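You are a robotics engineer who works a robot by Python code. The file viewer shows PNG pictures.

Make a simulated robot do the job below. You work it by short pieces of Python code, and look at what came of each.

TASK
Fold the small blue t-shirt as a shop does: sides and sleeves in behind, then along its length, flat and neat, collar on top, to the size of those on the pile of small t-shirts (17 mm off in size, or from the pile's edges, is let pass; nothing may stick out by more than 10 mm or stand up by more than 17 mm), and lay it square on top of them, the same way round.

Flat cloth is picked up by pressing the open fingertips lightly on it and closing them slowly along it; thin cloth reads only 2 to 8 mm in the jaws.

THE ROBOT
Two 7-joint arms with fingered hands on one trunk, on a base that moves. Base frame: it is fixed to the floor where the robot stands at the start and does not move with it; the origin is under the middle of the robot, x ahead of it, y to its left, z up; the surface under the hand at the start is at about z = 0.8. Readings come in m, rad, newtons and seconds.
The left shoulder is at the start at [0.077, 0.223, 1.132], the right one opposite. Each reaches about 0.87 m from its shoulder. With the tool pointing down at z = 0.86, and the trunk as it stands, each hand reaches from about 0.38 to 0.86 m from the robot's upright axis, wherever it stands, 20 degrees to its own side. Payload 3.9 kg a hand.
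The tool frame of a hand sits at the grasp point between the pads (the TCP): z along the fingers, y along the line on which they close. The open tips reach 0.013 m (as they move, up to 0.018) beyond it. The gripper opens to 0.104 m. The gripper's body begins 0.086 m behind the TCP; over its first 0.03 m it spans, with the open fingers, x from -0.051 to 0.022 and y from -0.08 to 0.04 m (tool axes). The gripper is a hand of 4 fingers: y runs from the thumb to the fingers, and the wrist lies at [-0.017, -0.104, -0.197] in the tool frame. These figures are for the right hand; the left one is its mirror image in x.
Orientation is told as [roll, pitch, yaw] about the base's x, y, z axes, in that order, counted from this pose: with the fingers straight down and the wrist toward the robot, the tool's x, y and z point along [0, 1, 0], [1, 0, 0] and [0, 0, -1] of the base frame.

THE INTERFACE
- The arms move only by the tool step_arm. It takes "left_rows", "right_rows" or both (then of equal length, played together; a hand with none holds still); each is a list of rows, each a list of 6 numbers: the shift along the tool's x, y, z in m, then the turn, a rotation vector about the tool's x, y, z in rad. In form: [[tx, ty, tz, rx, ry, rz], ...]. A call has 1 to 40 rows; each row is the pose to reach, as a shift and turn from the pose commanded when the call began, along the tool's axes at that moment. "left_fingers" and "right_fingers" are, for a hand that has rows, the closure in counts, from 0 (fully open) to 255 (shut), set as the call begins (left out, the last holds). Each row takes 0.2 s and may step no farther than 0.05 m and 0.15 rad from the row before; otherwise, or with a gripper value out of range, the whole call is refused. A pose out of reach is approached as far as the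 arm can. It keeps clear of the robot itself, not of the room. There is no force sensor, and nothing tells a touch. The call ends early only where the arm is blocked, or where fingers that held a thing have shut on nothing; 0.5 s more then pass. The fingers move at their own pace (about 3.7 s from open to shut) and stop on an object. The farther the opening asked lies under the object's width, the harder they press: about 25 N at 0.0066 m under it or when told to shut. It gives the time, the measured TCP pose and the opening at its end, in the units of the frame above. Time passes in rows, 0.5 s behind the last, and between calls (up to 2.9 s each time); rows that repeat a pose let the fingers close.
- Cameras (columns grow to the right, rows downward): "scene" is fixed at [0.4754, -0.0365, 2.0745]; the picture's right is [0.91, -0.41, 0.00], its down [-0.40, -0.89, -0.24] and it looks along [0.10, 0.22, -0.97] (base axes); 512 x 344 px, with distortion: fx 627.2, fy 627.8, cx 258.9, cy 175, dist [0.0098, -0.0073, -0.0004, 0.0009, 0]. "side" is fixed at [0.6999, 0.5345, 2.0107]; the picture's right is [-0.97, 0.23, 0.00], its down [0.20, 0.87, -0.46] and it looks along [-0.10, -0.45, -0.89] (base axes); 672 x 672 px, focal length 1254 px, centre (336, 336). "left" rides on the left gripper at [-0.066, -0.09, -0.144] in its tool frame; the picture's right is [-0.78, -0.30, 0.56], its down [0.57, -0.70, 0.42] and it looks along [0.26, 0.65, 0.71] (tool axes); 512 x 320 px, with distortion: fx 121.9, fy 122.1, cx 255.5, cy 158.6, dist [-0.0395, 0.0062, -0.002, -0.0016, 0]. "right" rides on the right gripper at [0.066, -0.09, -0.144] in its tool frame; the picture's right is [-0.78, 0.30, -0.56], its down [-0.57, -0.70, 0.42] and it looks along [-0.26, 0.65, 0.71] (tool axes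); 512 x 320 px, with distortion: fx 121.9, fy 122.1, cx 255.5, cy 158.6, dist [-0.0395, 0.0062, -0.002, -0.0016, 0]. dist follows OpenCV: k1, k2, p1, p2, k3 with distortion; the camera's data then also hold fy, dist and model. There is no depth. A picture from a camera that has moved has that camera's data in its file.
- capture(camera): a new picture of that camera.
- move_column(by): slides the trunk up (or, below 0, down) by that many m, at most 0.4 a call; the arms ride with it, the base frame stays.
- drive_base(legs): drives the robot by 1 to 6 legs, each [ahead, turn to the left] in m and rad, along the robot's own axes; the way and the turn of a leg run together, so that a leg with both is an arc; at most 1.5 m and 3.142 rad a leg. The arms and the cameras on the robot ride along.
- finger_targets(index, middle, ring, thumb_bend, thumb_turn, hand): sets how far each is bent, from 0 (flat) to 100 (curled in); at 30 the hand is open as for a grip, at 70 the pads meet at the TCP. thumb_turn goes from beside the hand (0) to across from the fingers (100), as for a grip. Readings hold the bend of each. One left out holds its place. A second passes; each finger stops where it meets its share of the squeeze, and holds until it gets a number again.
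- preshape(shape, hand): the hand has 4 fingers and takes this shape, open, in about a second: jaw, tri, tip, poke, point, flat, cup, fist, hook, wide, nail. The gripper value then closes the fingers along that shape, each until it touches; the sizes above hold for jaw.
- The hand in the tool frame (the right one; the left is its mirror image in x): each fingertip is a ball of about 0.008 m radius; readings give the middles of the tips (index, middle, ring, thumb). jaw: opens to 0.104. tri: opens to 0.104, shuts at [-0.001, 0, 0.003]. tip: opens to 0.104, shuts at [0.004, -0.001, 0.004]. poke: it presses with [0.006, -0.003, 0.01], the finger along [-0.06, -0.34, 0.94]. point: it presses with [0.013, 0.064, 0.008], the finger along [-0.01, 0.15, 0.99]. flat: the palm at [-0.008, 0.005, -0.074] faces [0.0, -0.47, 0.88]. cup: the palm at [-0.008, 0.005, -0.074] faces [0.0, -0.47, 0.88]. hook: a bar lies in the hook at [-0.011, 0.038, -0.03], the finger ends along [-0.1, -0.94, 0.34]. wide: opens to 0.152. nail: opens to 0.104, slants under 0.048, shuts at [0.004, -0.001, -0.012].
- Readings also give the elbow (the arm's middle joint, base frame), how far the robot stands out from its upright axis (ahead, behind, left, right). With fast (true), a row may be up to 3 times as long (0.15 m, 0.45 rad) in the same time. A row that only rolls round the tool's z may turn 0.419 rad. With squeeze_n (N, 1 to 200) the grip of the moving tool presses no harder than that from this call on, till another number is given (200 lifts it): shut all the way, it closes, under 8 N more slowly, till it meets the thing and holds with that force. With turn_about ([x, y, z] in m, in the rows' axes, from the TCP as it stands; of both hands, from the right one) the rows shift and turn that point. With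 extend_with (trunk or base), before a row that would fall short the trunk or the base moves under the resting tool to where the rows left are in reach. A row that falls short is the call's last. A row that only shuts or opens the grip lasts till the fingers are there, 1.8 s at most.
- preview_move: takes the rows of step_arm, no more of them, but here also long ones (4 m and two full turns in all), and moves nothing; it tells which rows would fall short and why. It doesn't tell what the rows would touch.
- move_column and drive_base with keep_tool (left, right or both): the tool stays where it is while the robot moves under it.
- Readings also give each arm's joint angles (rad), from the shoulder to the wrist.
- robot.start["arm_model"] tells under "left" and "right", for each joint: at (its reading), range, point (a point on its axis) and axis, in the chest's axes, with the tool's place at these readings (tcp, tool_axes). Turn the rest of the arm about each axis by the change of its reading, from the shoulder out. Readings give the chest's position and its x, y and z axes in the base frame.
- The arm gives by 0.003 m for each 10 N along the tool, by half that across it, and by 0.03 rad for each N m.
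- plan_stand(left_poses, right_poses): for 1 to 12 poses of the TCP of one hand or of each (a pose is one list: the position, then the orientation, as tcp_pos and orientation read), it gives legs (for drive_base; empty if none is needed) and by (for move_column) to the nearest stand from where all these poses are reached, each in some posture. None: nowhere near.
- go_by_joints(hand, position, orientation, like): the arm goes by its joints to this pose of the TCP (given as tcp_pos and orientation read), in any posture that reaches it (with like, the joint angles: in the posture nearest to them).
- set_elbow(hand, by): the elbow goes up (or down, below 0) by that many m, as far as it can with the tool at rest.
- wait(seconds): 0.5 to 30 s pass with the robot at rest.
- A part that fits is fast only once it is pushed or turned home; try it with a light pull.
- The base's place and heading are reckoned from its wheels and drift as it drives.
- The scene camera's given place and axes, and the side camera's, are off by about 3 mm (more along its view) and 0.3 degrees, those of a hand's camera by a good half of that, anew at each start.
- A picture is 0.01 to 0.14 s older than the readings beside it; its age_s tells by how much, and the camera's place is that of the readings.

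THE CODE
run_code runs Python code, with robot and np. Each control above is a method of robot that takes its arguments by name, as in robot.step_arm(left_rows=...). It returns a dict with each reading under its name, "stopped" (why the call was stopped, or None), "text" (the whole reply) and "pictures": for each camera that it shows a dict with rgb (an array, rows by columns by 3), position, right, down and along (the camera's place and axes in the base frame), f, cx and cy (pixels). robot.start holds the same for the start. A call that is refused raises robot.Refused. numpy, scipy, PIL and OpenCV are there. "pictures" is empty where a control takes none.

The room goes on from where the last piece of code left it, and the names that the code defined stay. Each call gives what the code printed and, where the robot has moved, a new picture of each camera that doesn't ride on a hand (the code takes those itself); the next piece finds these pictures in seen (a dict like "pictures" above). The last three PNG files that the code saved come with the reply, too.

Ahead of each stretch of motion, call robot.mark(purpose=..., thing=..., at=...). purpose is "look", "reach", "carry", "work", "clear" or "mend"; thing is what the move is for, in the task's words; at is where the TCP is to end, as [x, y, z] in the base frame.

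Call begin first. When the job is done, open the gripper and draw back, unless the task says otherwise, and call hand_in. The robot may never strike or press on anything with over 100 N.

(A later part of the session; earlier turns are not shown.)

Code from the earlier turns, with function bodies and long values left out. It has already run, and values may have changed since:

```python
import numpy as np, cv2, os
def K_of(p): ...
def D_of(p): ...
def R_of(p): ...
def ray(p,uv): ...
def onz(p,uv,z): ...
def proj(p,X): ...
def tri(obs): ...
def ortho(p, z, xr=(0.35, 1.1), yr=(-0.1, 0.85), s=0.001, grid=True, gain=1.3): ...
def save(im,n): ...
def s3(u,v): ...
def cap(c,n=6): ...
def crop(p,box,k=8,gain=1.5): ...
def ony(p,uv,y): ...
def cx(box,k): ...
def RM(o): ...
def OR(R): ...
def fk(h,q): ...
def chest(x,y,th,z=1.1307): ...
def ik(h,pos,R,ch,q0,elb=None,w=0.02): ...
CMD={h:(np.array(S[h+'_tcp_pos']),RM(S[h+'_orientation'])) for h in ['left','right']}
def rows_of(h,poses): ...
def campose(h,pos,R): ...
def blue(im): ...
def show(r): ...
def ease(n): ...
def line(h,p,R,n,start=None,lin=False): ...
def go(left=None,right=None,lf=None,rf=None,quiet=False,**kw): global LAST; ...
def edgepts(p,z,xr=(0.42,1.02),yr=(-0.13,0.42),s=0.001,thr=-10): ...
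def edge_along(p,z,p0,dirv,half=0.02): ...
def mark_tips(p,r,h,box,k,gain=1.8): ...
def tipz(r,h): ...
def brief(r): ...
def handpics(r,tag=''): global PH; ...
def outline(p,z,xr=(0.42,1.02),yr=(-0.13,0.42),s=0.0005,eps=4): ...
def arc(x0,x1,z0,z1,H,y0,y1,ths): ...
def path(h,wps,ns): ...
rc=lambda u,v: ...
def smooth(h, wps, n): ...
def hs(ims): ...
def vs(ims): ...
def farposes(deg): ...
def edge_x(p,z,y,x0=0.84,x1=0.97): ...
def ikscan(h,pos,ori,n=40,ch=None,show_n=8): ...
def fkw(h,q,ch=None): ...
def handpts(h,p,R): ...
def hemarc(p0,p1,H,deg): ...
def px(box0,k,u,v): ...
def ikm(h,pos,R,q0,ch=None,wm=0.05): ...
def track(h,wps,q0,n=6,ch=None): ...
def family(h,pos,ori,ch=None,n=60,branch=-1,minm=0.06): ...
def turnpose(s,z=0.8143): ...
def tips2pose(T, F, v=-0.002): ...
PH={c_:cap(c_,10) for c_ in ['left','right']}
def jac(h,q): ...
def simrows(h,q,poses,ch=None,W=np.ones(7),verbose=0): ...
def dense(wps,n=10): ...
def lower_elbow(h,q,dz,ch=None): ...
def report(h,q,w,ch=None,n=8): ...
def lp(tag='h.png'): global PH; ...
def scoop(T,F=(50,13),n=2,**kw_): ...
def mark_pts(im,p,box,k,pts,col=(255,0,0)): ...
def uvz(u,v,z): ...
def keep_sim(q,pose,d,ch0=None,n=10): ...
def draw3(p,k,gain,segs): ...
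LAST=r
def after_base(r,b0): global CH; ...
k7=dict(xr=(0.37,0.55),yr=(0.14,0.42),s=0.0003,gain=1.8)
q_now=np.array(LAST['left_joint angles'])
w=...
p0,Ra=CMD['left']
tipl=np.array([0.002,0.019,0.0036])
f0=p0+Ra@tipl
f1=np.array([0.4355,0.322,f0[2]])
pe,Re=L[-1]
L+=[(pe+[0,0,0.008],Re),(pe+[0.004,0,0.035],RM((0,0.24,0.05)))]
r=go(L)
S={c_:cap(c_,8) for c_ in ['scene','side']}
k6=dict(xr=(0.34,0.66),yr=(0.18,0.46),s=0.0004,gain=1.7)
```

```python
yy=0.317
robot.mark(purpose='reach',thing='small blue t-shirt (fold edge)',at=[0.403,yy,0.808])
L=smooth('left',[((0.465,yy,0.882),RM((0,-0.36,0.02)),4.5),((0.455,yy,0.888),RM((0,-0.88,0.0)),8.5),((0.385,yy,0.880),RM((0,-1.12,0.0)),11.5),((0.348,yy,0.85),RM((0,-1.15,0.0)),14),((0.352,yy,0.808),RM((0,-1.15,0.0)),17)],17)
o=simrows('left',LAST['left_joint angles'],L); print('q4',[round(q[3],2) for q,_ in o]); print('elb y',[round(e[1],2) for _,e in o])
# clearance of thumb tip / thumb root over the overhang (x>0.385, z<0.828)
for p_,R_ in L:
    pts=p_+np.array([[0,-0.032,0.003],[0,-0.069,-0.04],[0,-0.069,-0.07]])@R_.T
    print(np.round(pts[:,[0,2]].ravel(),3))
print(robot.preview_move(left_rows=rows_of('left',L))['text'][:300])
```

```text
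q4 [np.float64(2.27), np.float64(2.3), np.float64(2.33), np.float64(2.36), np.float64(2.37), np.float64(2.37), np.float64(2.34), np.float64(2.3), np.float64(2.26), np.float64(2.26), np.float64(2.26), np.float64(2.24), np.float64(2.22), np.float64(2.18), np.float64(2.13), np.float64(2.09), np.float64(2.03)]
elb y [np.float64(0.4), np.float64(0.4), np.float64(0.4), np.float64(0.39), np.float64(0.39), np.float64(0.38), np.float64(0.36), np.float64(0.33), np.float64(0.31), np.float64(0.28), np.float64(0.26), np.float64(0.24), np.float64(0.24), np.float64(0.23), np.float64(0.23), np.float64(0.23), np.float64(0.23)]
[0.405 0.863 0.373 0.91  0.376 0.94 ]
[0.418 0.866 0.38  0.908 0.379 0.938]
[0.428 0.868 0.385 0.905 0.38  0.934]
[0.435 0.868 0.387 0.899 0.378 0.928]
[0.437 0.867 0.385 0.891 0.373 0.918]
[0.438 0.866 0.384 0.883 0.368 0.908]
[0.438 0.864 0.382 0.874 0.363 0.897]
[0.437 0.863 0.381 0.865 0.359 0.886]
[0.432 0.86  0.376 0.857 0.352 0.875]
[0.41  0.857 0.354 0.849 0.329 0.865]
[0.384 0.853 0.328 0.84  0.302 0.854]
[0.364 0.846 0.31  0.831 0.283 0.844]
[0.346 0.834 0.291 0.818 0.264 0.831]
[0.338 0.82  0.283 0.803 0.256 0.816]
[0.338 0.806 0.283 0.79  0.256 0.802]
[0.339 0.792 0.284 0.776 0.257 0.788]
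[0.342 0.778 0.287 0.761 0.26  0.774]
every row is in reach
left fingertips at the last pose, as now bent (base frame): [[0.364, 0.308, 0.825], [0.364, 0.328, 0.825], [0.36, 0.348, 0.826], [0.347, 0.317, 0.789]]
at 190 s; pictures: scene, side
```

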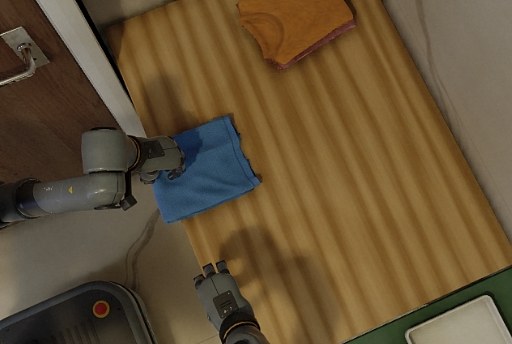

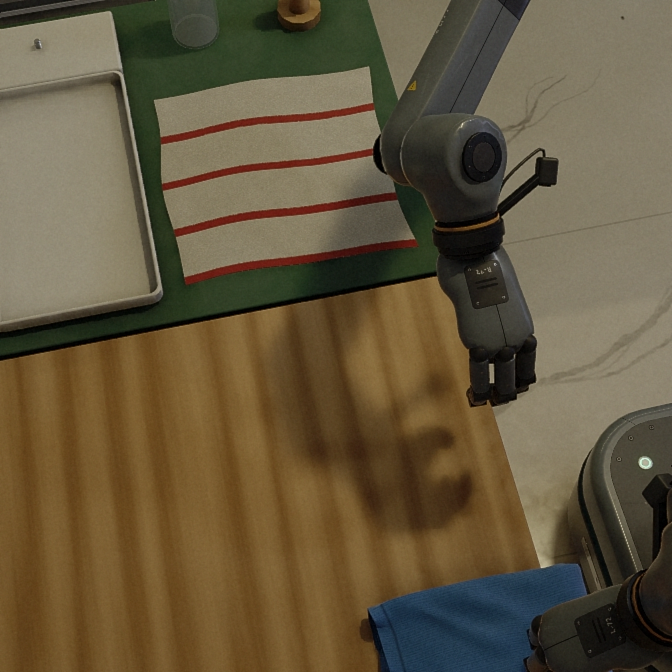

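```python
L=smooth('left',[((0.468,yy,0.880),RM((0,-0.36,0.02)),4.5),((0.455,yy,0.885),RM((0,-0.88,0.0)),8.5),((0.385,yy,0.876),RM((0,-1.12,0.0)),11.5),((0.358,yy,0.848),RM((0,-1.15,0.0)),14),((0.366,yy,0.809),RM((0,-1.15,0.0)),17)],17)
r=go(L,lf=130); brief(r); print(r['left_joint angles'])
S={c_:cap(c_,12) for c_ in ['scene','side','left','right']}
save(hs([crop(S['left'],(170,100,360,280),5,2.0),crop(S['right'],(215,100,295,190),10,2.2)]),'a.png')
save(hs([ortho(S['scene'],0.808,**k6),ortho(S['side'],0.808,**k6)]),'b.png')
```

```text
left tcp [0.3657 0.3179 0.8099] err mm [-0.3  0.9  0.9] ori [0.002, -1.155, 0.0] open 0.0504 bend [50.0, 50.0, 50.0, 51.0, 100.0] elbow [-0.175, 0.2689, 0.9131]
right tcp [0.4323 0.0499 0.9102] err mm [0.3 0.4 0.2] ori [-0.002, -0.152, 1.598] open 0.0227 bend [61.0, 61.0, 61.0, 61.0, 100.0] elbow [0.2429, -0.3488, 1.146]
stopped None t 193.7 chest [-0.0495, 0.0778, 1.1331] out [0.58, 0.24, 0.29, 0.5]
l cmd [0.366 0.317 0.809] err [-0.3  0.9  0.9] ori [0.002, -1.155, 0.0] op 0.0504 tips y,z [[33.1, 33.6, 34.4, -34.2], [3.8, 4.0, 1.9, 3.3]]
r cmd [0.432  0.0495 0.91  ] err [0.3 0.4 0.2] ori [-0.002, -0.152, 1.598] op 0.0227 tips y,z [[18.7, 19.1, 19.6, -20.5], [4.4, 3.9, -0.4, 2.8]]
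[-0.82, -0.009, -0.251, 2.068, -0.14, 0.508, 0.042]
at 194 s; pictures: scene, side, a.png, b.png
```

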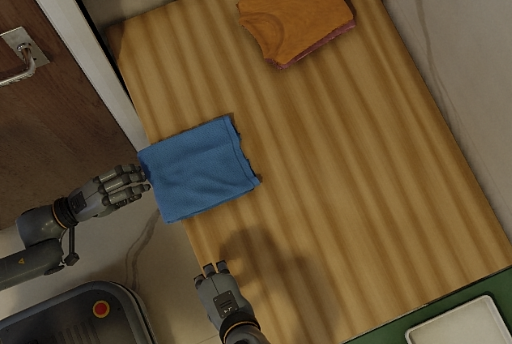

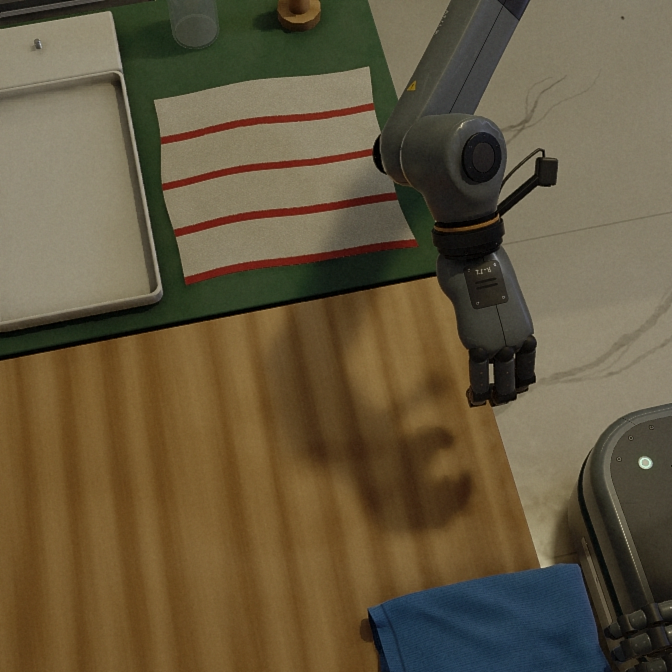

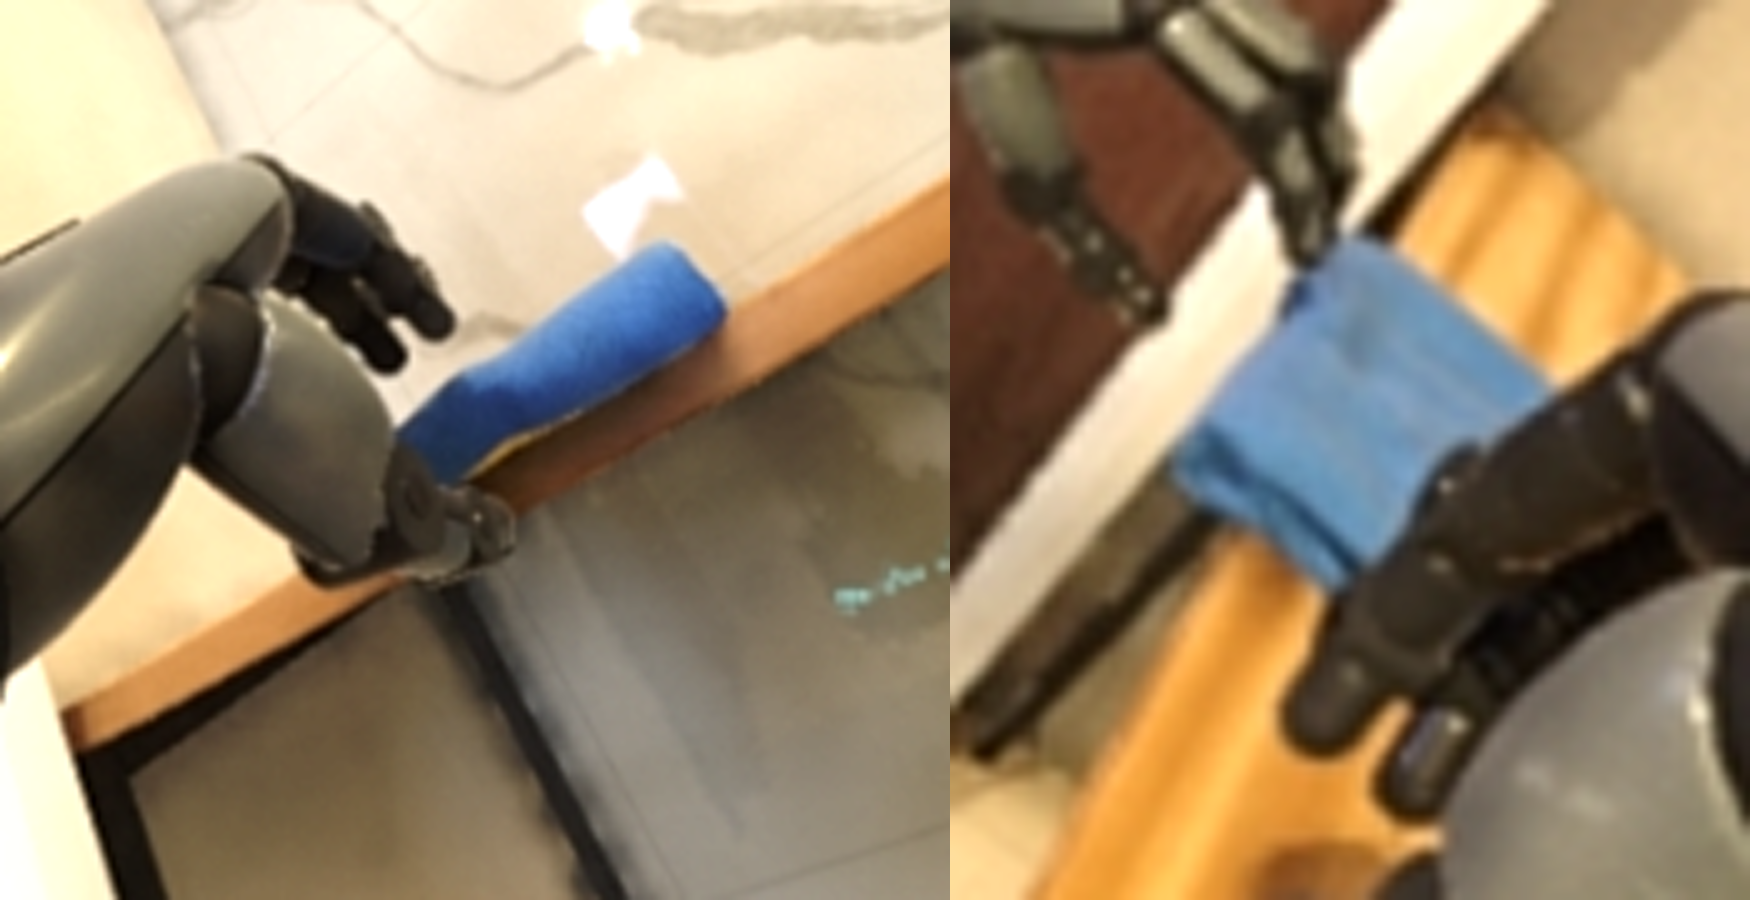

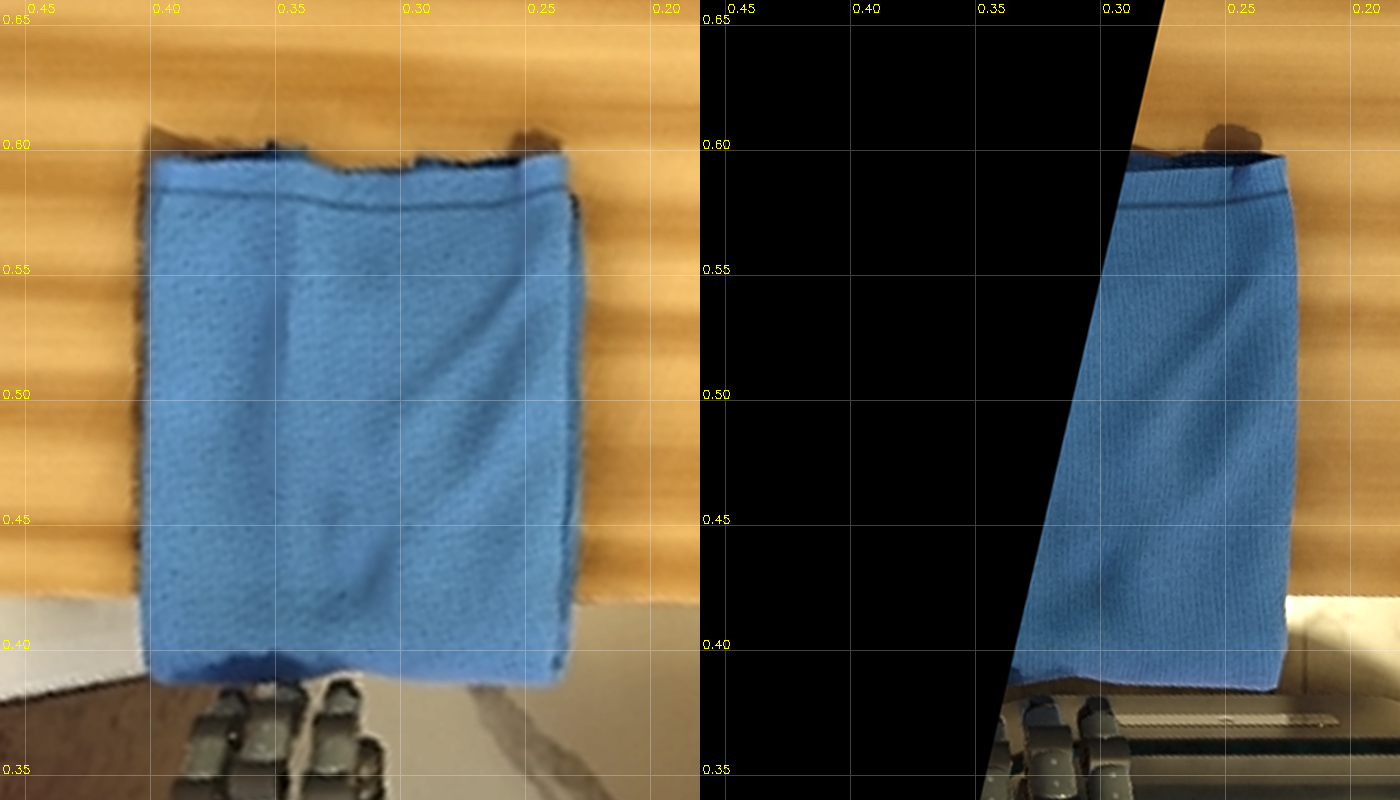

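```python
def onx(p,uv,x):
    o,d=ray(p,uv); return o+d*(x-o[0])/d[0]
Lc=S['left']; print(Lc['position'])
for nm,uv,x in [('top right corner',(662,240),0.405),('bot right corner',(728,318),0.40),('top mid',(480,365),0.41),('bot mid',(520,435),0.405),('top',(570,302),0.405),('bot',(620,390),0.40),('table top edge',(800,275),0.422),('table top edge',(945,183),0.422),('table low edge',(760,380),0.422),('table top edge left',(180,650),0.422)]:
    print(nm,np.round(onx(Lc,px((170,100),5,*uv),x),4))
ft=np.array(r['left_fingertips']); print(np.array(r['left_tcp_pos'])+ft@RM(r['left_orientation']).T)
```

```text
[0.1968 0.2509 0.7858]
top right corner [0.405  0.2345 0.8231]
bot right corner [0.4    0.2334 0.7911]
top mid [0.41   0.3105 0.824 ]
bot mid [0.405  0.31   0.7952]
top [0.405  0.2703 0.8235]
bot [0.4    0.2726 0.7902]
table top edge [0.422  0.2057 0.7909]
table top edge [0.422  0.1566 0.7905]
table low edge [0.422  0.2353 0.7697]
table top edge left [0.422  0.5085 0.7941]
[[0.3826 0.3072 0.8386]
 [0.3829 0.329  0.839 ]
 [0.3813 0.3502 0.8406]
 [0.3549 0.3182 0.7773]]
at 194 s; pictures: none, as the robot has not moved
```

```python
Rg=RM((0,-1.2,0.0)); pg=np.array([0.4005,0.3095,0.8075])
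r=go(line('left',pg,Rg,4),quiet=True); brief(r)
Lc=cap('left',8); a=crop(Lc,(190,120,350,260),5,2.0)
robot.mark(purpose='reach',thing='small blue t-shirt (fold edge)',at=list(map(float,pg)))
save(hs([a,crop(cap('right',8),(225,105,285,175),10,2.2)]),'a.png')
print(np.array(r['left_tcp_pos'])+np.array(r['left_fingertips'])@RM(r['left_orientation']).T)
```

```text
l cmd [0.4005 0.3095 0.8075] err [0.6 0.3 1.1] ori [-0.005, -1.202, 0.005] op 0.0504 tips y,z [[33.1, 33.6, 34.4, -34.2], [3.8, 4.0, 1.9, 3.3]]
r cmd [0.432  0.0495 0.91  ] err [0.4 0.4 0.1] ori [-0.002, -0.152, 1.598] op 0.0227 tips y,z [[18.7, 19.1, 19.6, -20.5], [4.4, 3.9, -0.4, 2.8]]
[[0.4166 0.2992 0.8381]
 [0.4169 0.321  0.8385]
 [0.4153 0.3422 0.8399]
 [0.3918 0.31   0.7755]]
at 195 s; pictures: scene, side, a.png
```

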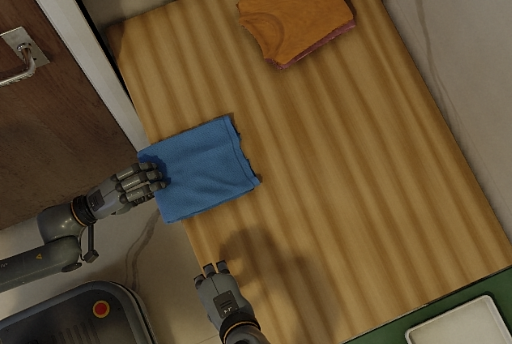

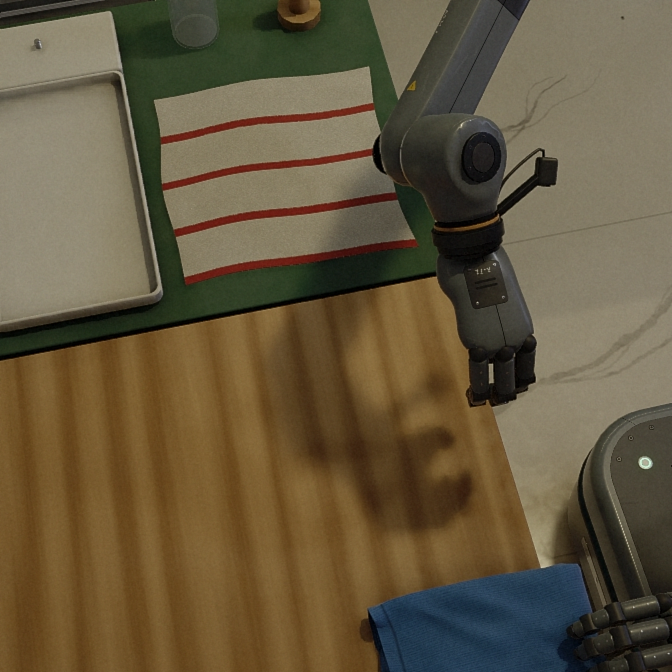

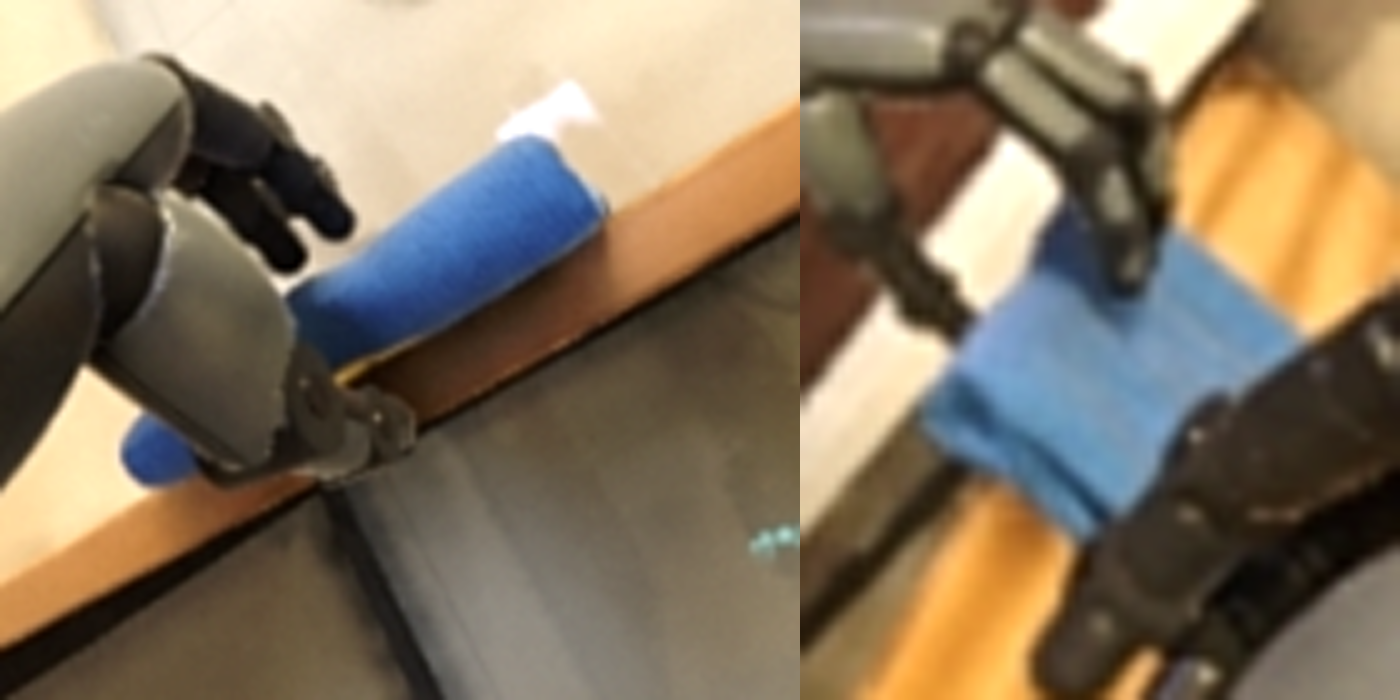

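```python
pg=pg+[0.0035,0,0]
r=go([(pg,Rg)]*9,lf=255,squeeze_n=12); brief(r)
Lc=cap('left',8); a=crop(Lc,(190,120,350,260),5,2.0)
save(hs([a,crop(cap('right',8),(225,105,285,175),10,2.2)]),'a.png')
S={c_:cap(c_,8) for c_ in ['scene','side']}
save(hs([ortho(S['scene'],0.808,**k6),ortho(S['side'],0.808,**k6)]),'b.png')
print(np.array(r['left_tcp_pos'])+np.array(r['left_fingertips'])@RM(r['left_orientation']).T)
```

```text
left tcp [0.404  0.3097 0.8089] err mm [0.  0.2 1.4] ori [-0.005, -1.202, 0.005] open 0.0 bend [68.0, 70.0, 72.0, 70.0, 100.0] elbow [-0.1442, 0.2761, 0.8898]
right tcp [0.4322 0.05   0.9102] err mm [0.2 0.5 0.2] ori [-0.002, -0.152, 1.598] open 0.0227 bend [61.0, 61.0, 61.0, 61.0, 100.0] elbow [0.244, -0.349, 1.1458]
stopped None t 197.2 chest [-0.0496, 0.0778, 1.1332] out [0.58, 0.24, 0.29, 0.5]
l cmd [0.404  0.3095 0.8075] err [0.  0.2 1.4] ori [-0.005, -1.202, 0.005] op 0.0 tips y,z [[5.5, 4.9, 0.5, -12.1], [5.3, 5.9, 0.0, 5.2]]
r cmd [0.432  0.0495 0.91  ] err [0.2 0.5 0.2] ori [-0.002, -0.152, 1.598] op 0.0227 tips y,z [[18.7, 19.1, 19.6, -20.5], [4.4, 3.9, -0.4, 2.8]]
[[0.4109 0.3027 0.8121]
 [0.4113 0.3209 0.8113]
 [0.4042 0.3391 0.8093]
 [0.4045 0.3104 0.7957]]
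at 198 s; pictures: scene, side, a.png, b.png
```

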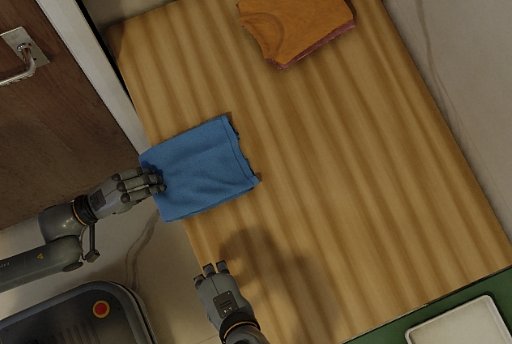

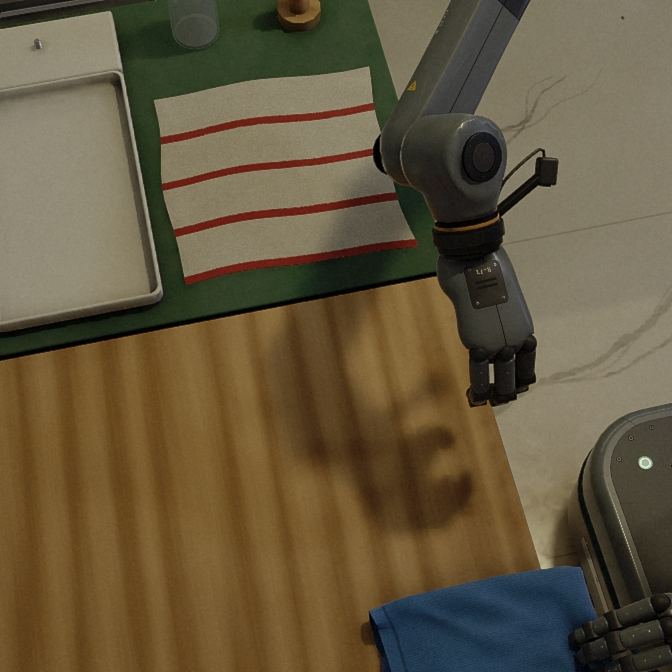

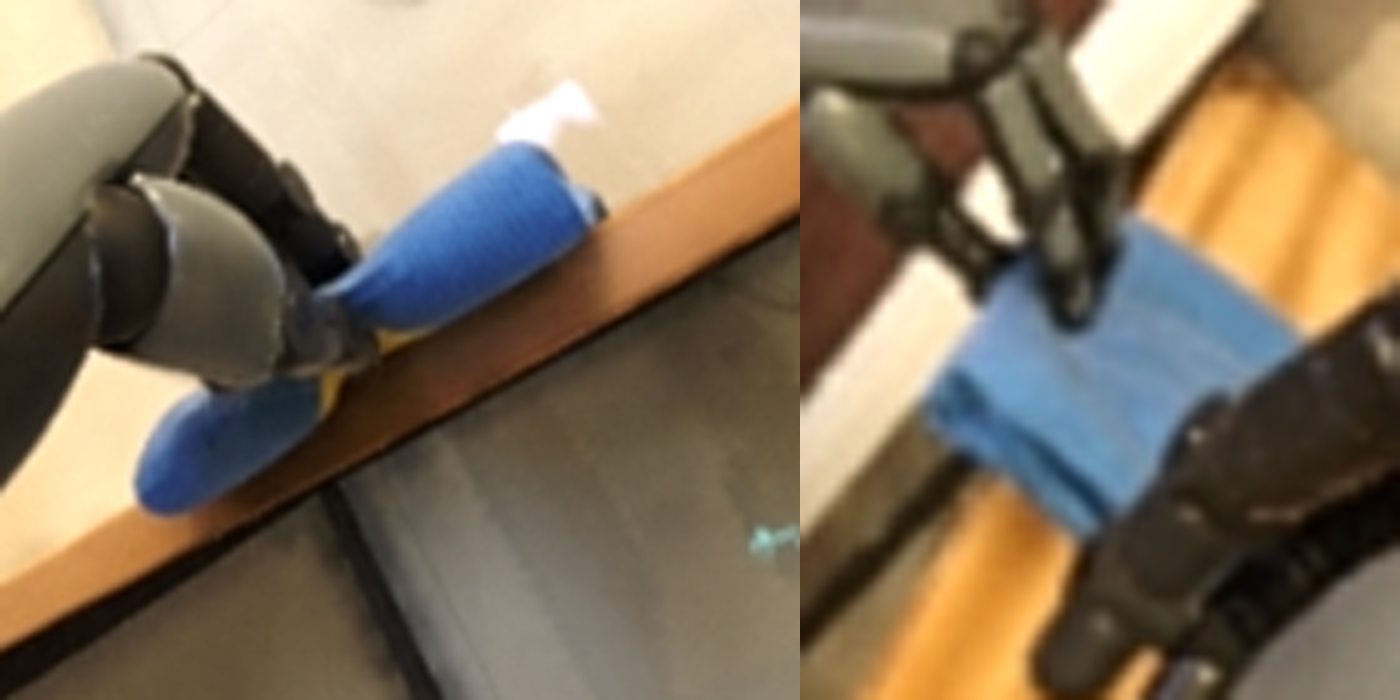

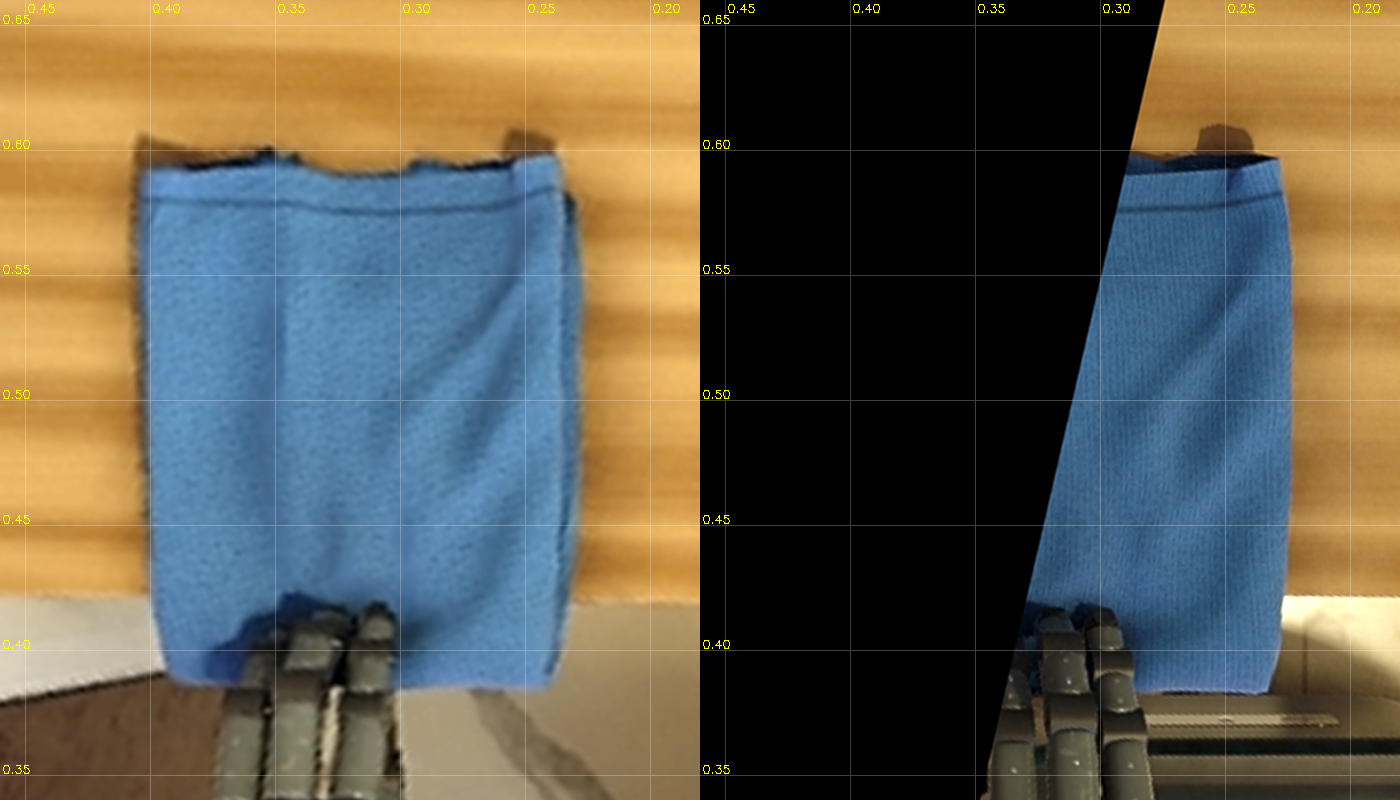

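```python
y_=0.3095
L=smooth('left',[((0.412,y_,0.845),RM((0,-1.18,0)),3),((0.452,y_,0.90),RM((0,-1.05,0.0)),6),((0.505,y_,0.955),RM((0,-0.88,0.03)),9),((0.555,y_+0.005,1.01),RM((0,-0.7,0.08)),12),((0.585,y_+0.01,1.06),RM((0,-0.55,0.12)),16)],16)
o=simrows('left',LAST['left_joint angles'],L); print('q4',[round(float(q[3]),2) for q,_ in o]); print(np.round(o[-1][0],2),o[-1][1])
pv=robot.preview_move(left_rows=rows_of('left',L))['text'][:200]; print(pv)
if pv.startswith('every'):
    robot.mark(purpose='carry',thing='small blue t-shirt',at=[0.585,y_+0.01,1.06])
    r=go(L); brief(r); print(r['left_joint angles'])
    S={c_:cap(c_,10) for c_ in ['scene','side','left','right']}
    save(hs([crop(S['left'],(130,90,400,320),4,2.0),crop(S['right'],(200,20,400,220),4,2.0)]),'a.png')
```

```text
q4 [2.03, 2.07, 2.12, 2.18, 2.24, 2.28, 2.32, 2.33, 2.33, 2.31, 2.27, 2.23, 2.19, 2.15, 2.12, 2.08]
[ 0.52 -0.06  0.05  2.08 -0.25 -1.39  0.1 ] [0.1904 0.2688 0.8953]
every row is in reach
left fingertips at the last pose, as now bent (base frame): [[0.594, 0.313, 1.062], [0.591, 0.331, 1.062], [0.581, 0.348, 1.063], [0.579, 0.32, 1.054]]
left tcp [0.5836 0.3191 1.0619] err mm [-1.4 -0.4  1.9] ori [-0.001, -0.553, 0.119] open 0.0 bend [67.0, 69.0, 72.0, 70.0, 100.0] elbow [0.1859, 0.371, 0.8999]
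right tcp [0.4325 0.0501 0.9101] err mm [0.5 0.6 0.1] ori [-0.002, -0.152, 1.598] open 0.0227 bend [61.0, 61.0, 61.0, 61.0, 100.0] elbow [0.2432, -0.3489, 1.1461]
stopped None t 201.4 chest [-0.0493, 0.0779, 1.133] out [0.66, 0.24, 0.36, 0.5]
l cmd [0.585  0.3195 1.06  ] err [-1.4 -0.4  1.9] ori [-0.001, -0.553, 0.119] op 0.0 tips y,z [[8.0, 7.6, 0.7, -7.6], [4.4, 5.6, 0.5, 4.9]]
r cmd [0.432  0.0495 0.91  ] err [0.5 0.6 0.1] ori [-0.002, -0.152, 1.598] op 0.0227 tips y,z [[18.7, 19.1, 19.6, -20.5], [4.4, 3.9, -0.4, 2.8]]
[0.468, 0.305, -0.115, 2.122, -0.066, -1.412, 0.422]
at 203 s; pictures: scene, side, a.png
```

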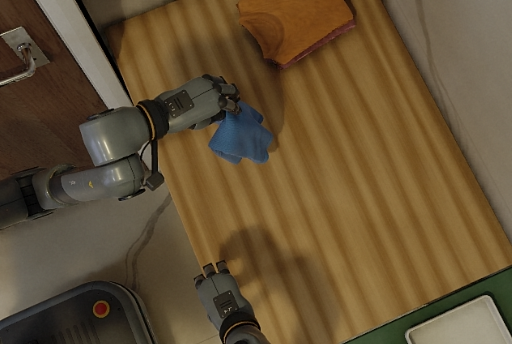

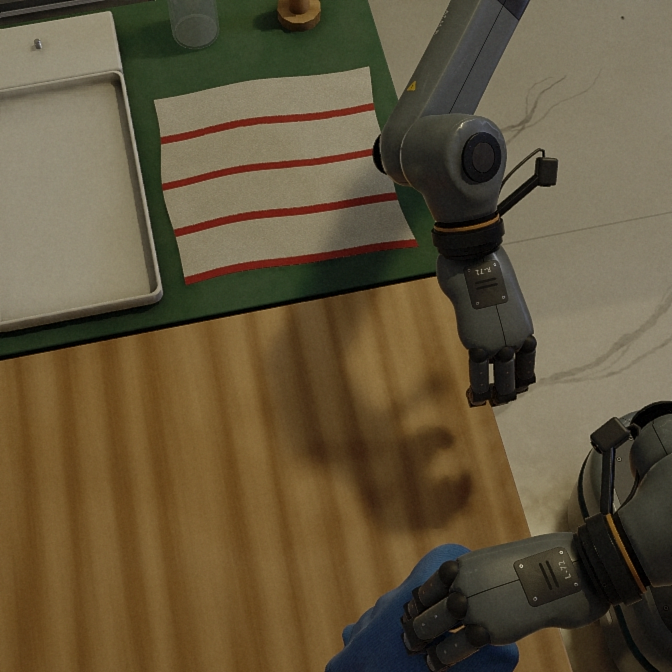

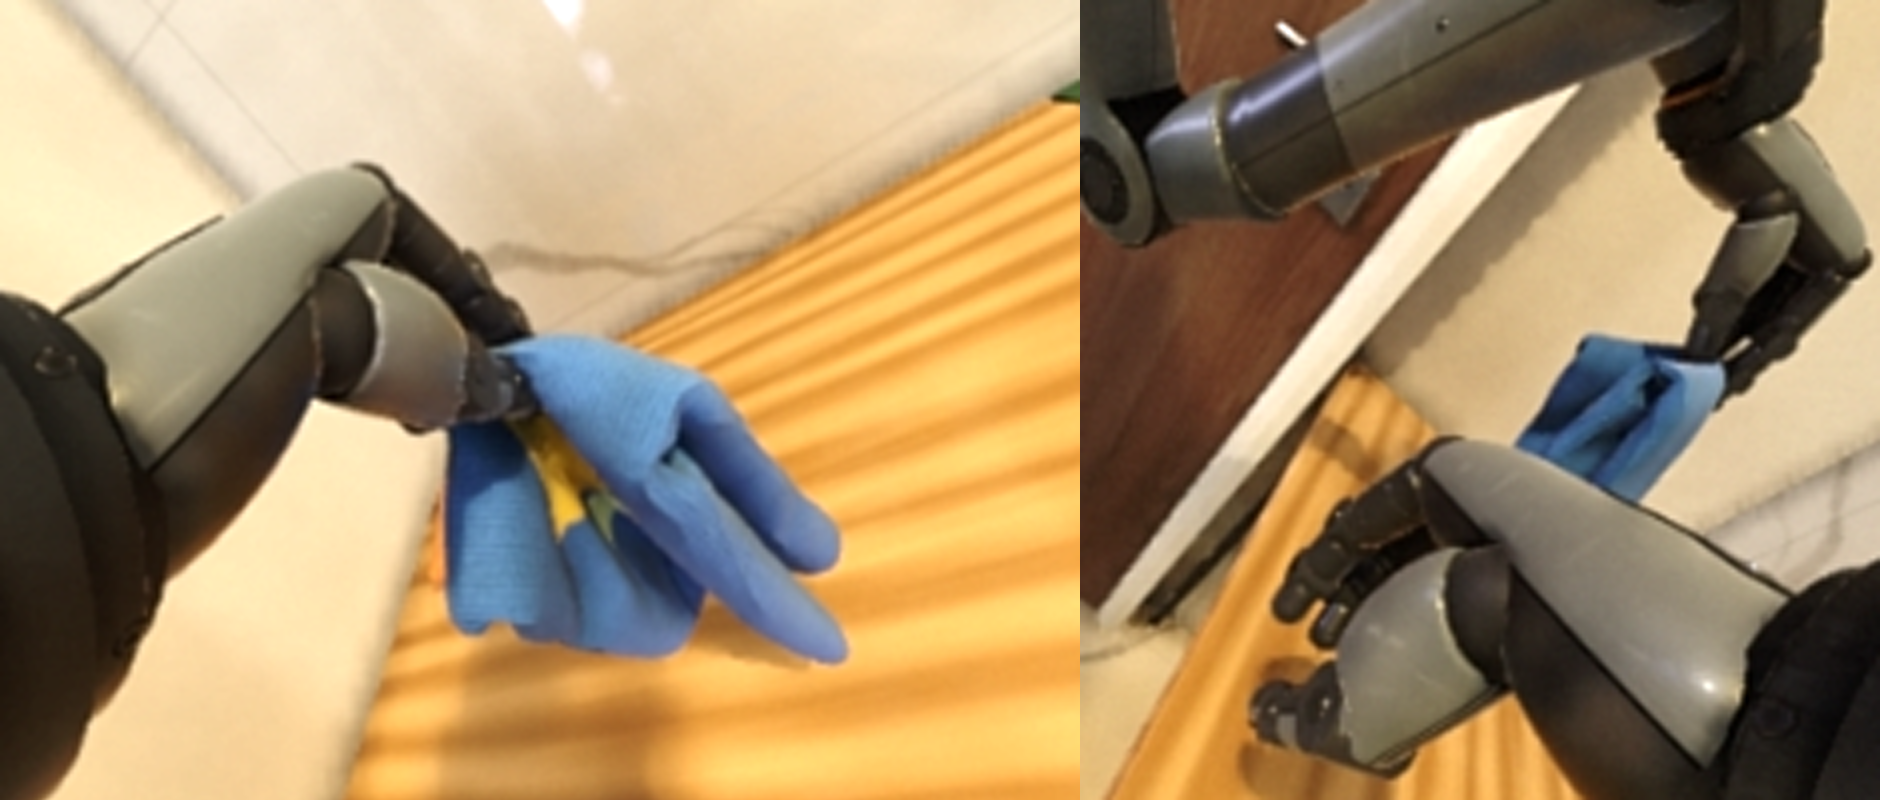

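```python
S={c_:cap(c_,16) for c_ in ['scene','side','left','right']}
save(crop(S['left'],(225,160,355,270),10,2.2),'a.png')
save(hs([crop(S['scene'],(190,70,290,175),8,2.0),crop(S['side'],(320,520,540,672),5.5,2.6)]),'b.png')
save(crop(S['right'],(290,85,390,165),12,2.2),'c.png')
```

```text
at 203 s; pictures: a.png, c.png
```

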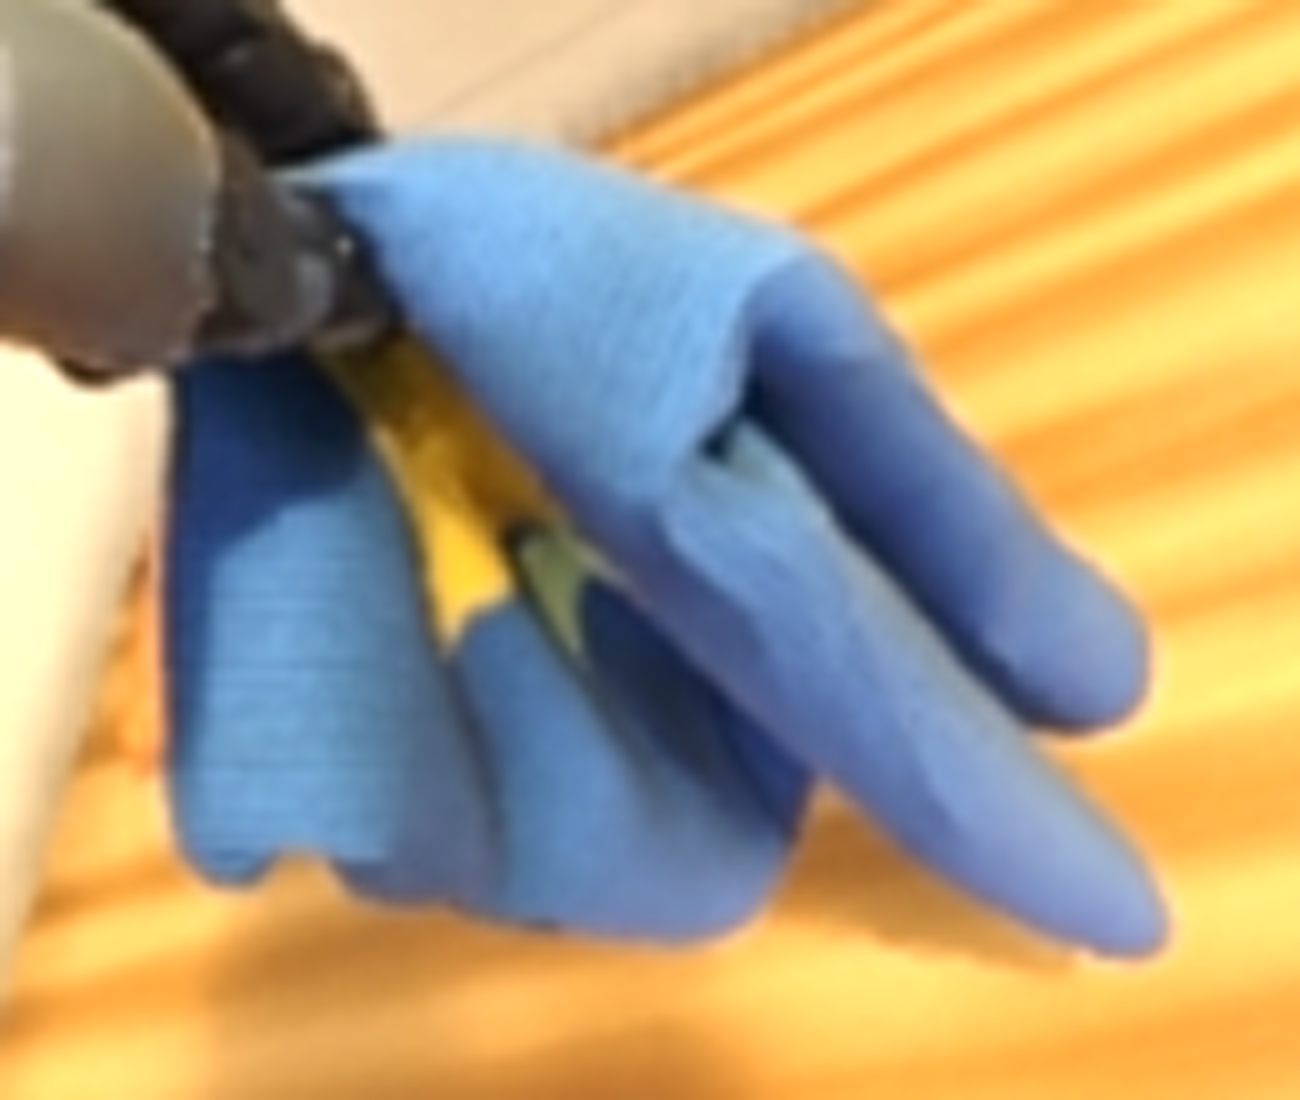

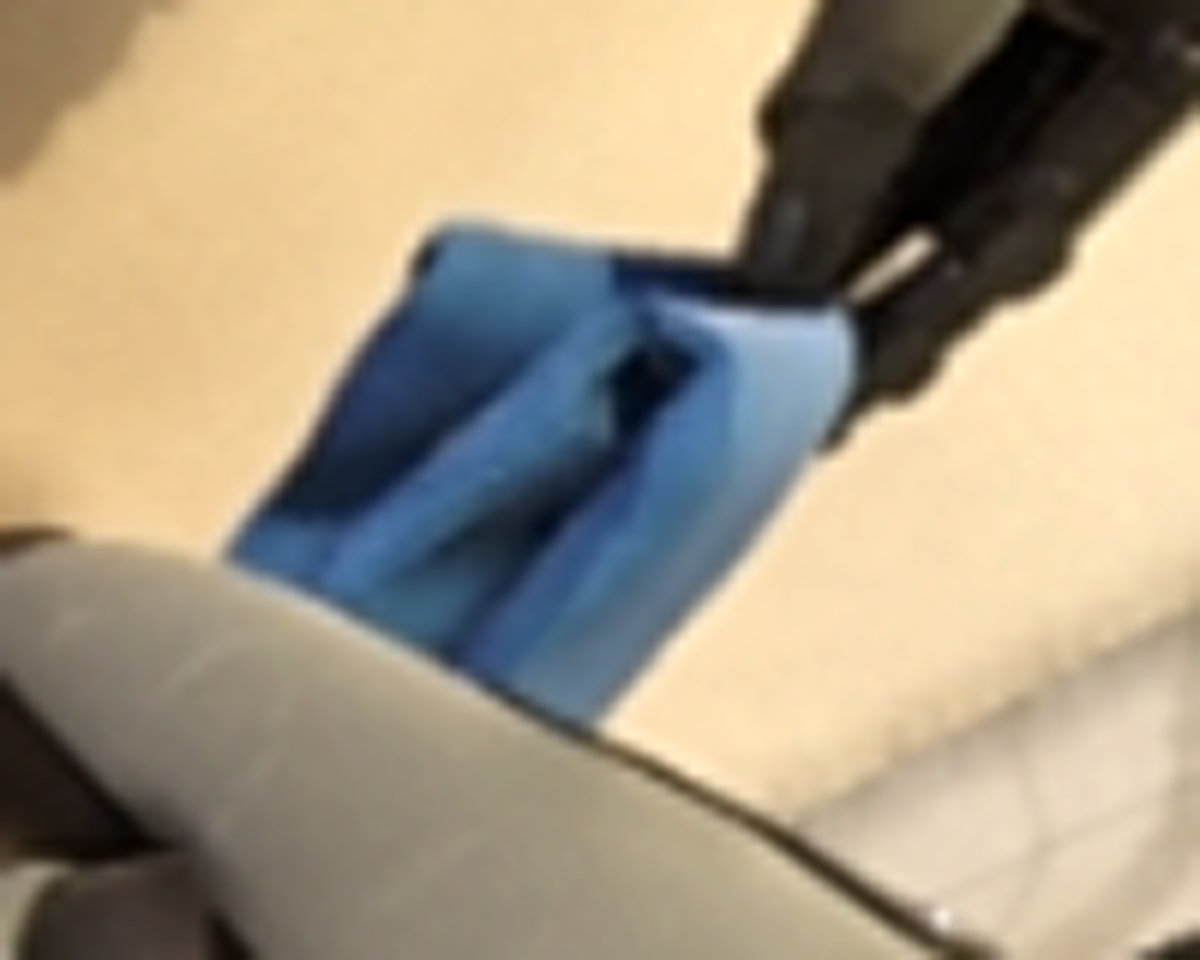

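```python
Lc,Rc=S['left'],S['right']; tp=np.array(r['left_tcp_pos'])
def rel(x): return np.round((x[0]-tp)*1000), x[1]
print('right fold corner, collar side',rel(tri([(Lc,px((225,160),10,665,495)),(Rc,px((290,85),12,640,295))])))
print('right fold corner, hem side',rel(tri([(Lc,px((225,160),10,790,260)),(Rc,px((290,85),12,735,335))])))
print('left fold corner',rel(tri([(Lc,px((225,160),10,215,878)),(Rc,px((290,85),12,450,228))])),rel(tri([(Lc,px((225,160),10,360,880)),(Rc,px((290,85),12,420,262))])))
save(crop(S['scene'],(190,70,290,175),9,2.0),'a.png')
save(crop(S['side'],(320,520,540,672),5,2.6),'b.png')
```

```text
right fold corner, collar side (array([-56., -43., -10.]), [0.0036, 0.0036])
right fold corner, hem side (array([-44., -63.,  -3.]), [0.0017, 0.0017])
left fold corner (array([-67.,  26., -26.]), [0.0031, 0.0031]) (array([-69.,  11., -35.]), [0.0011, 0.0011])
at 203 s; pictures: a.png, b.png
```

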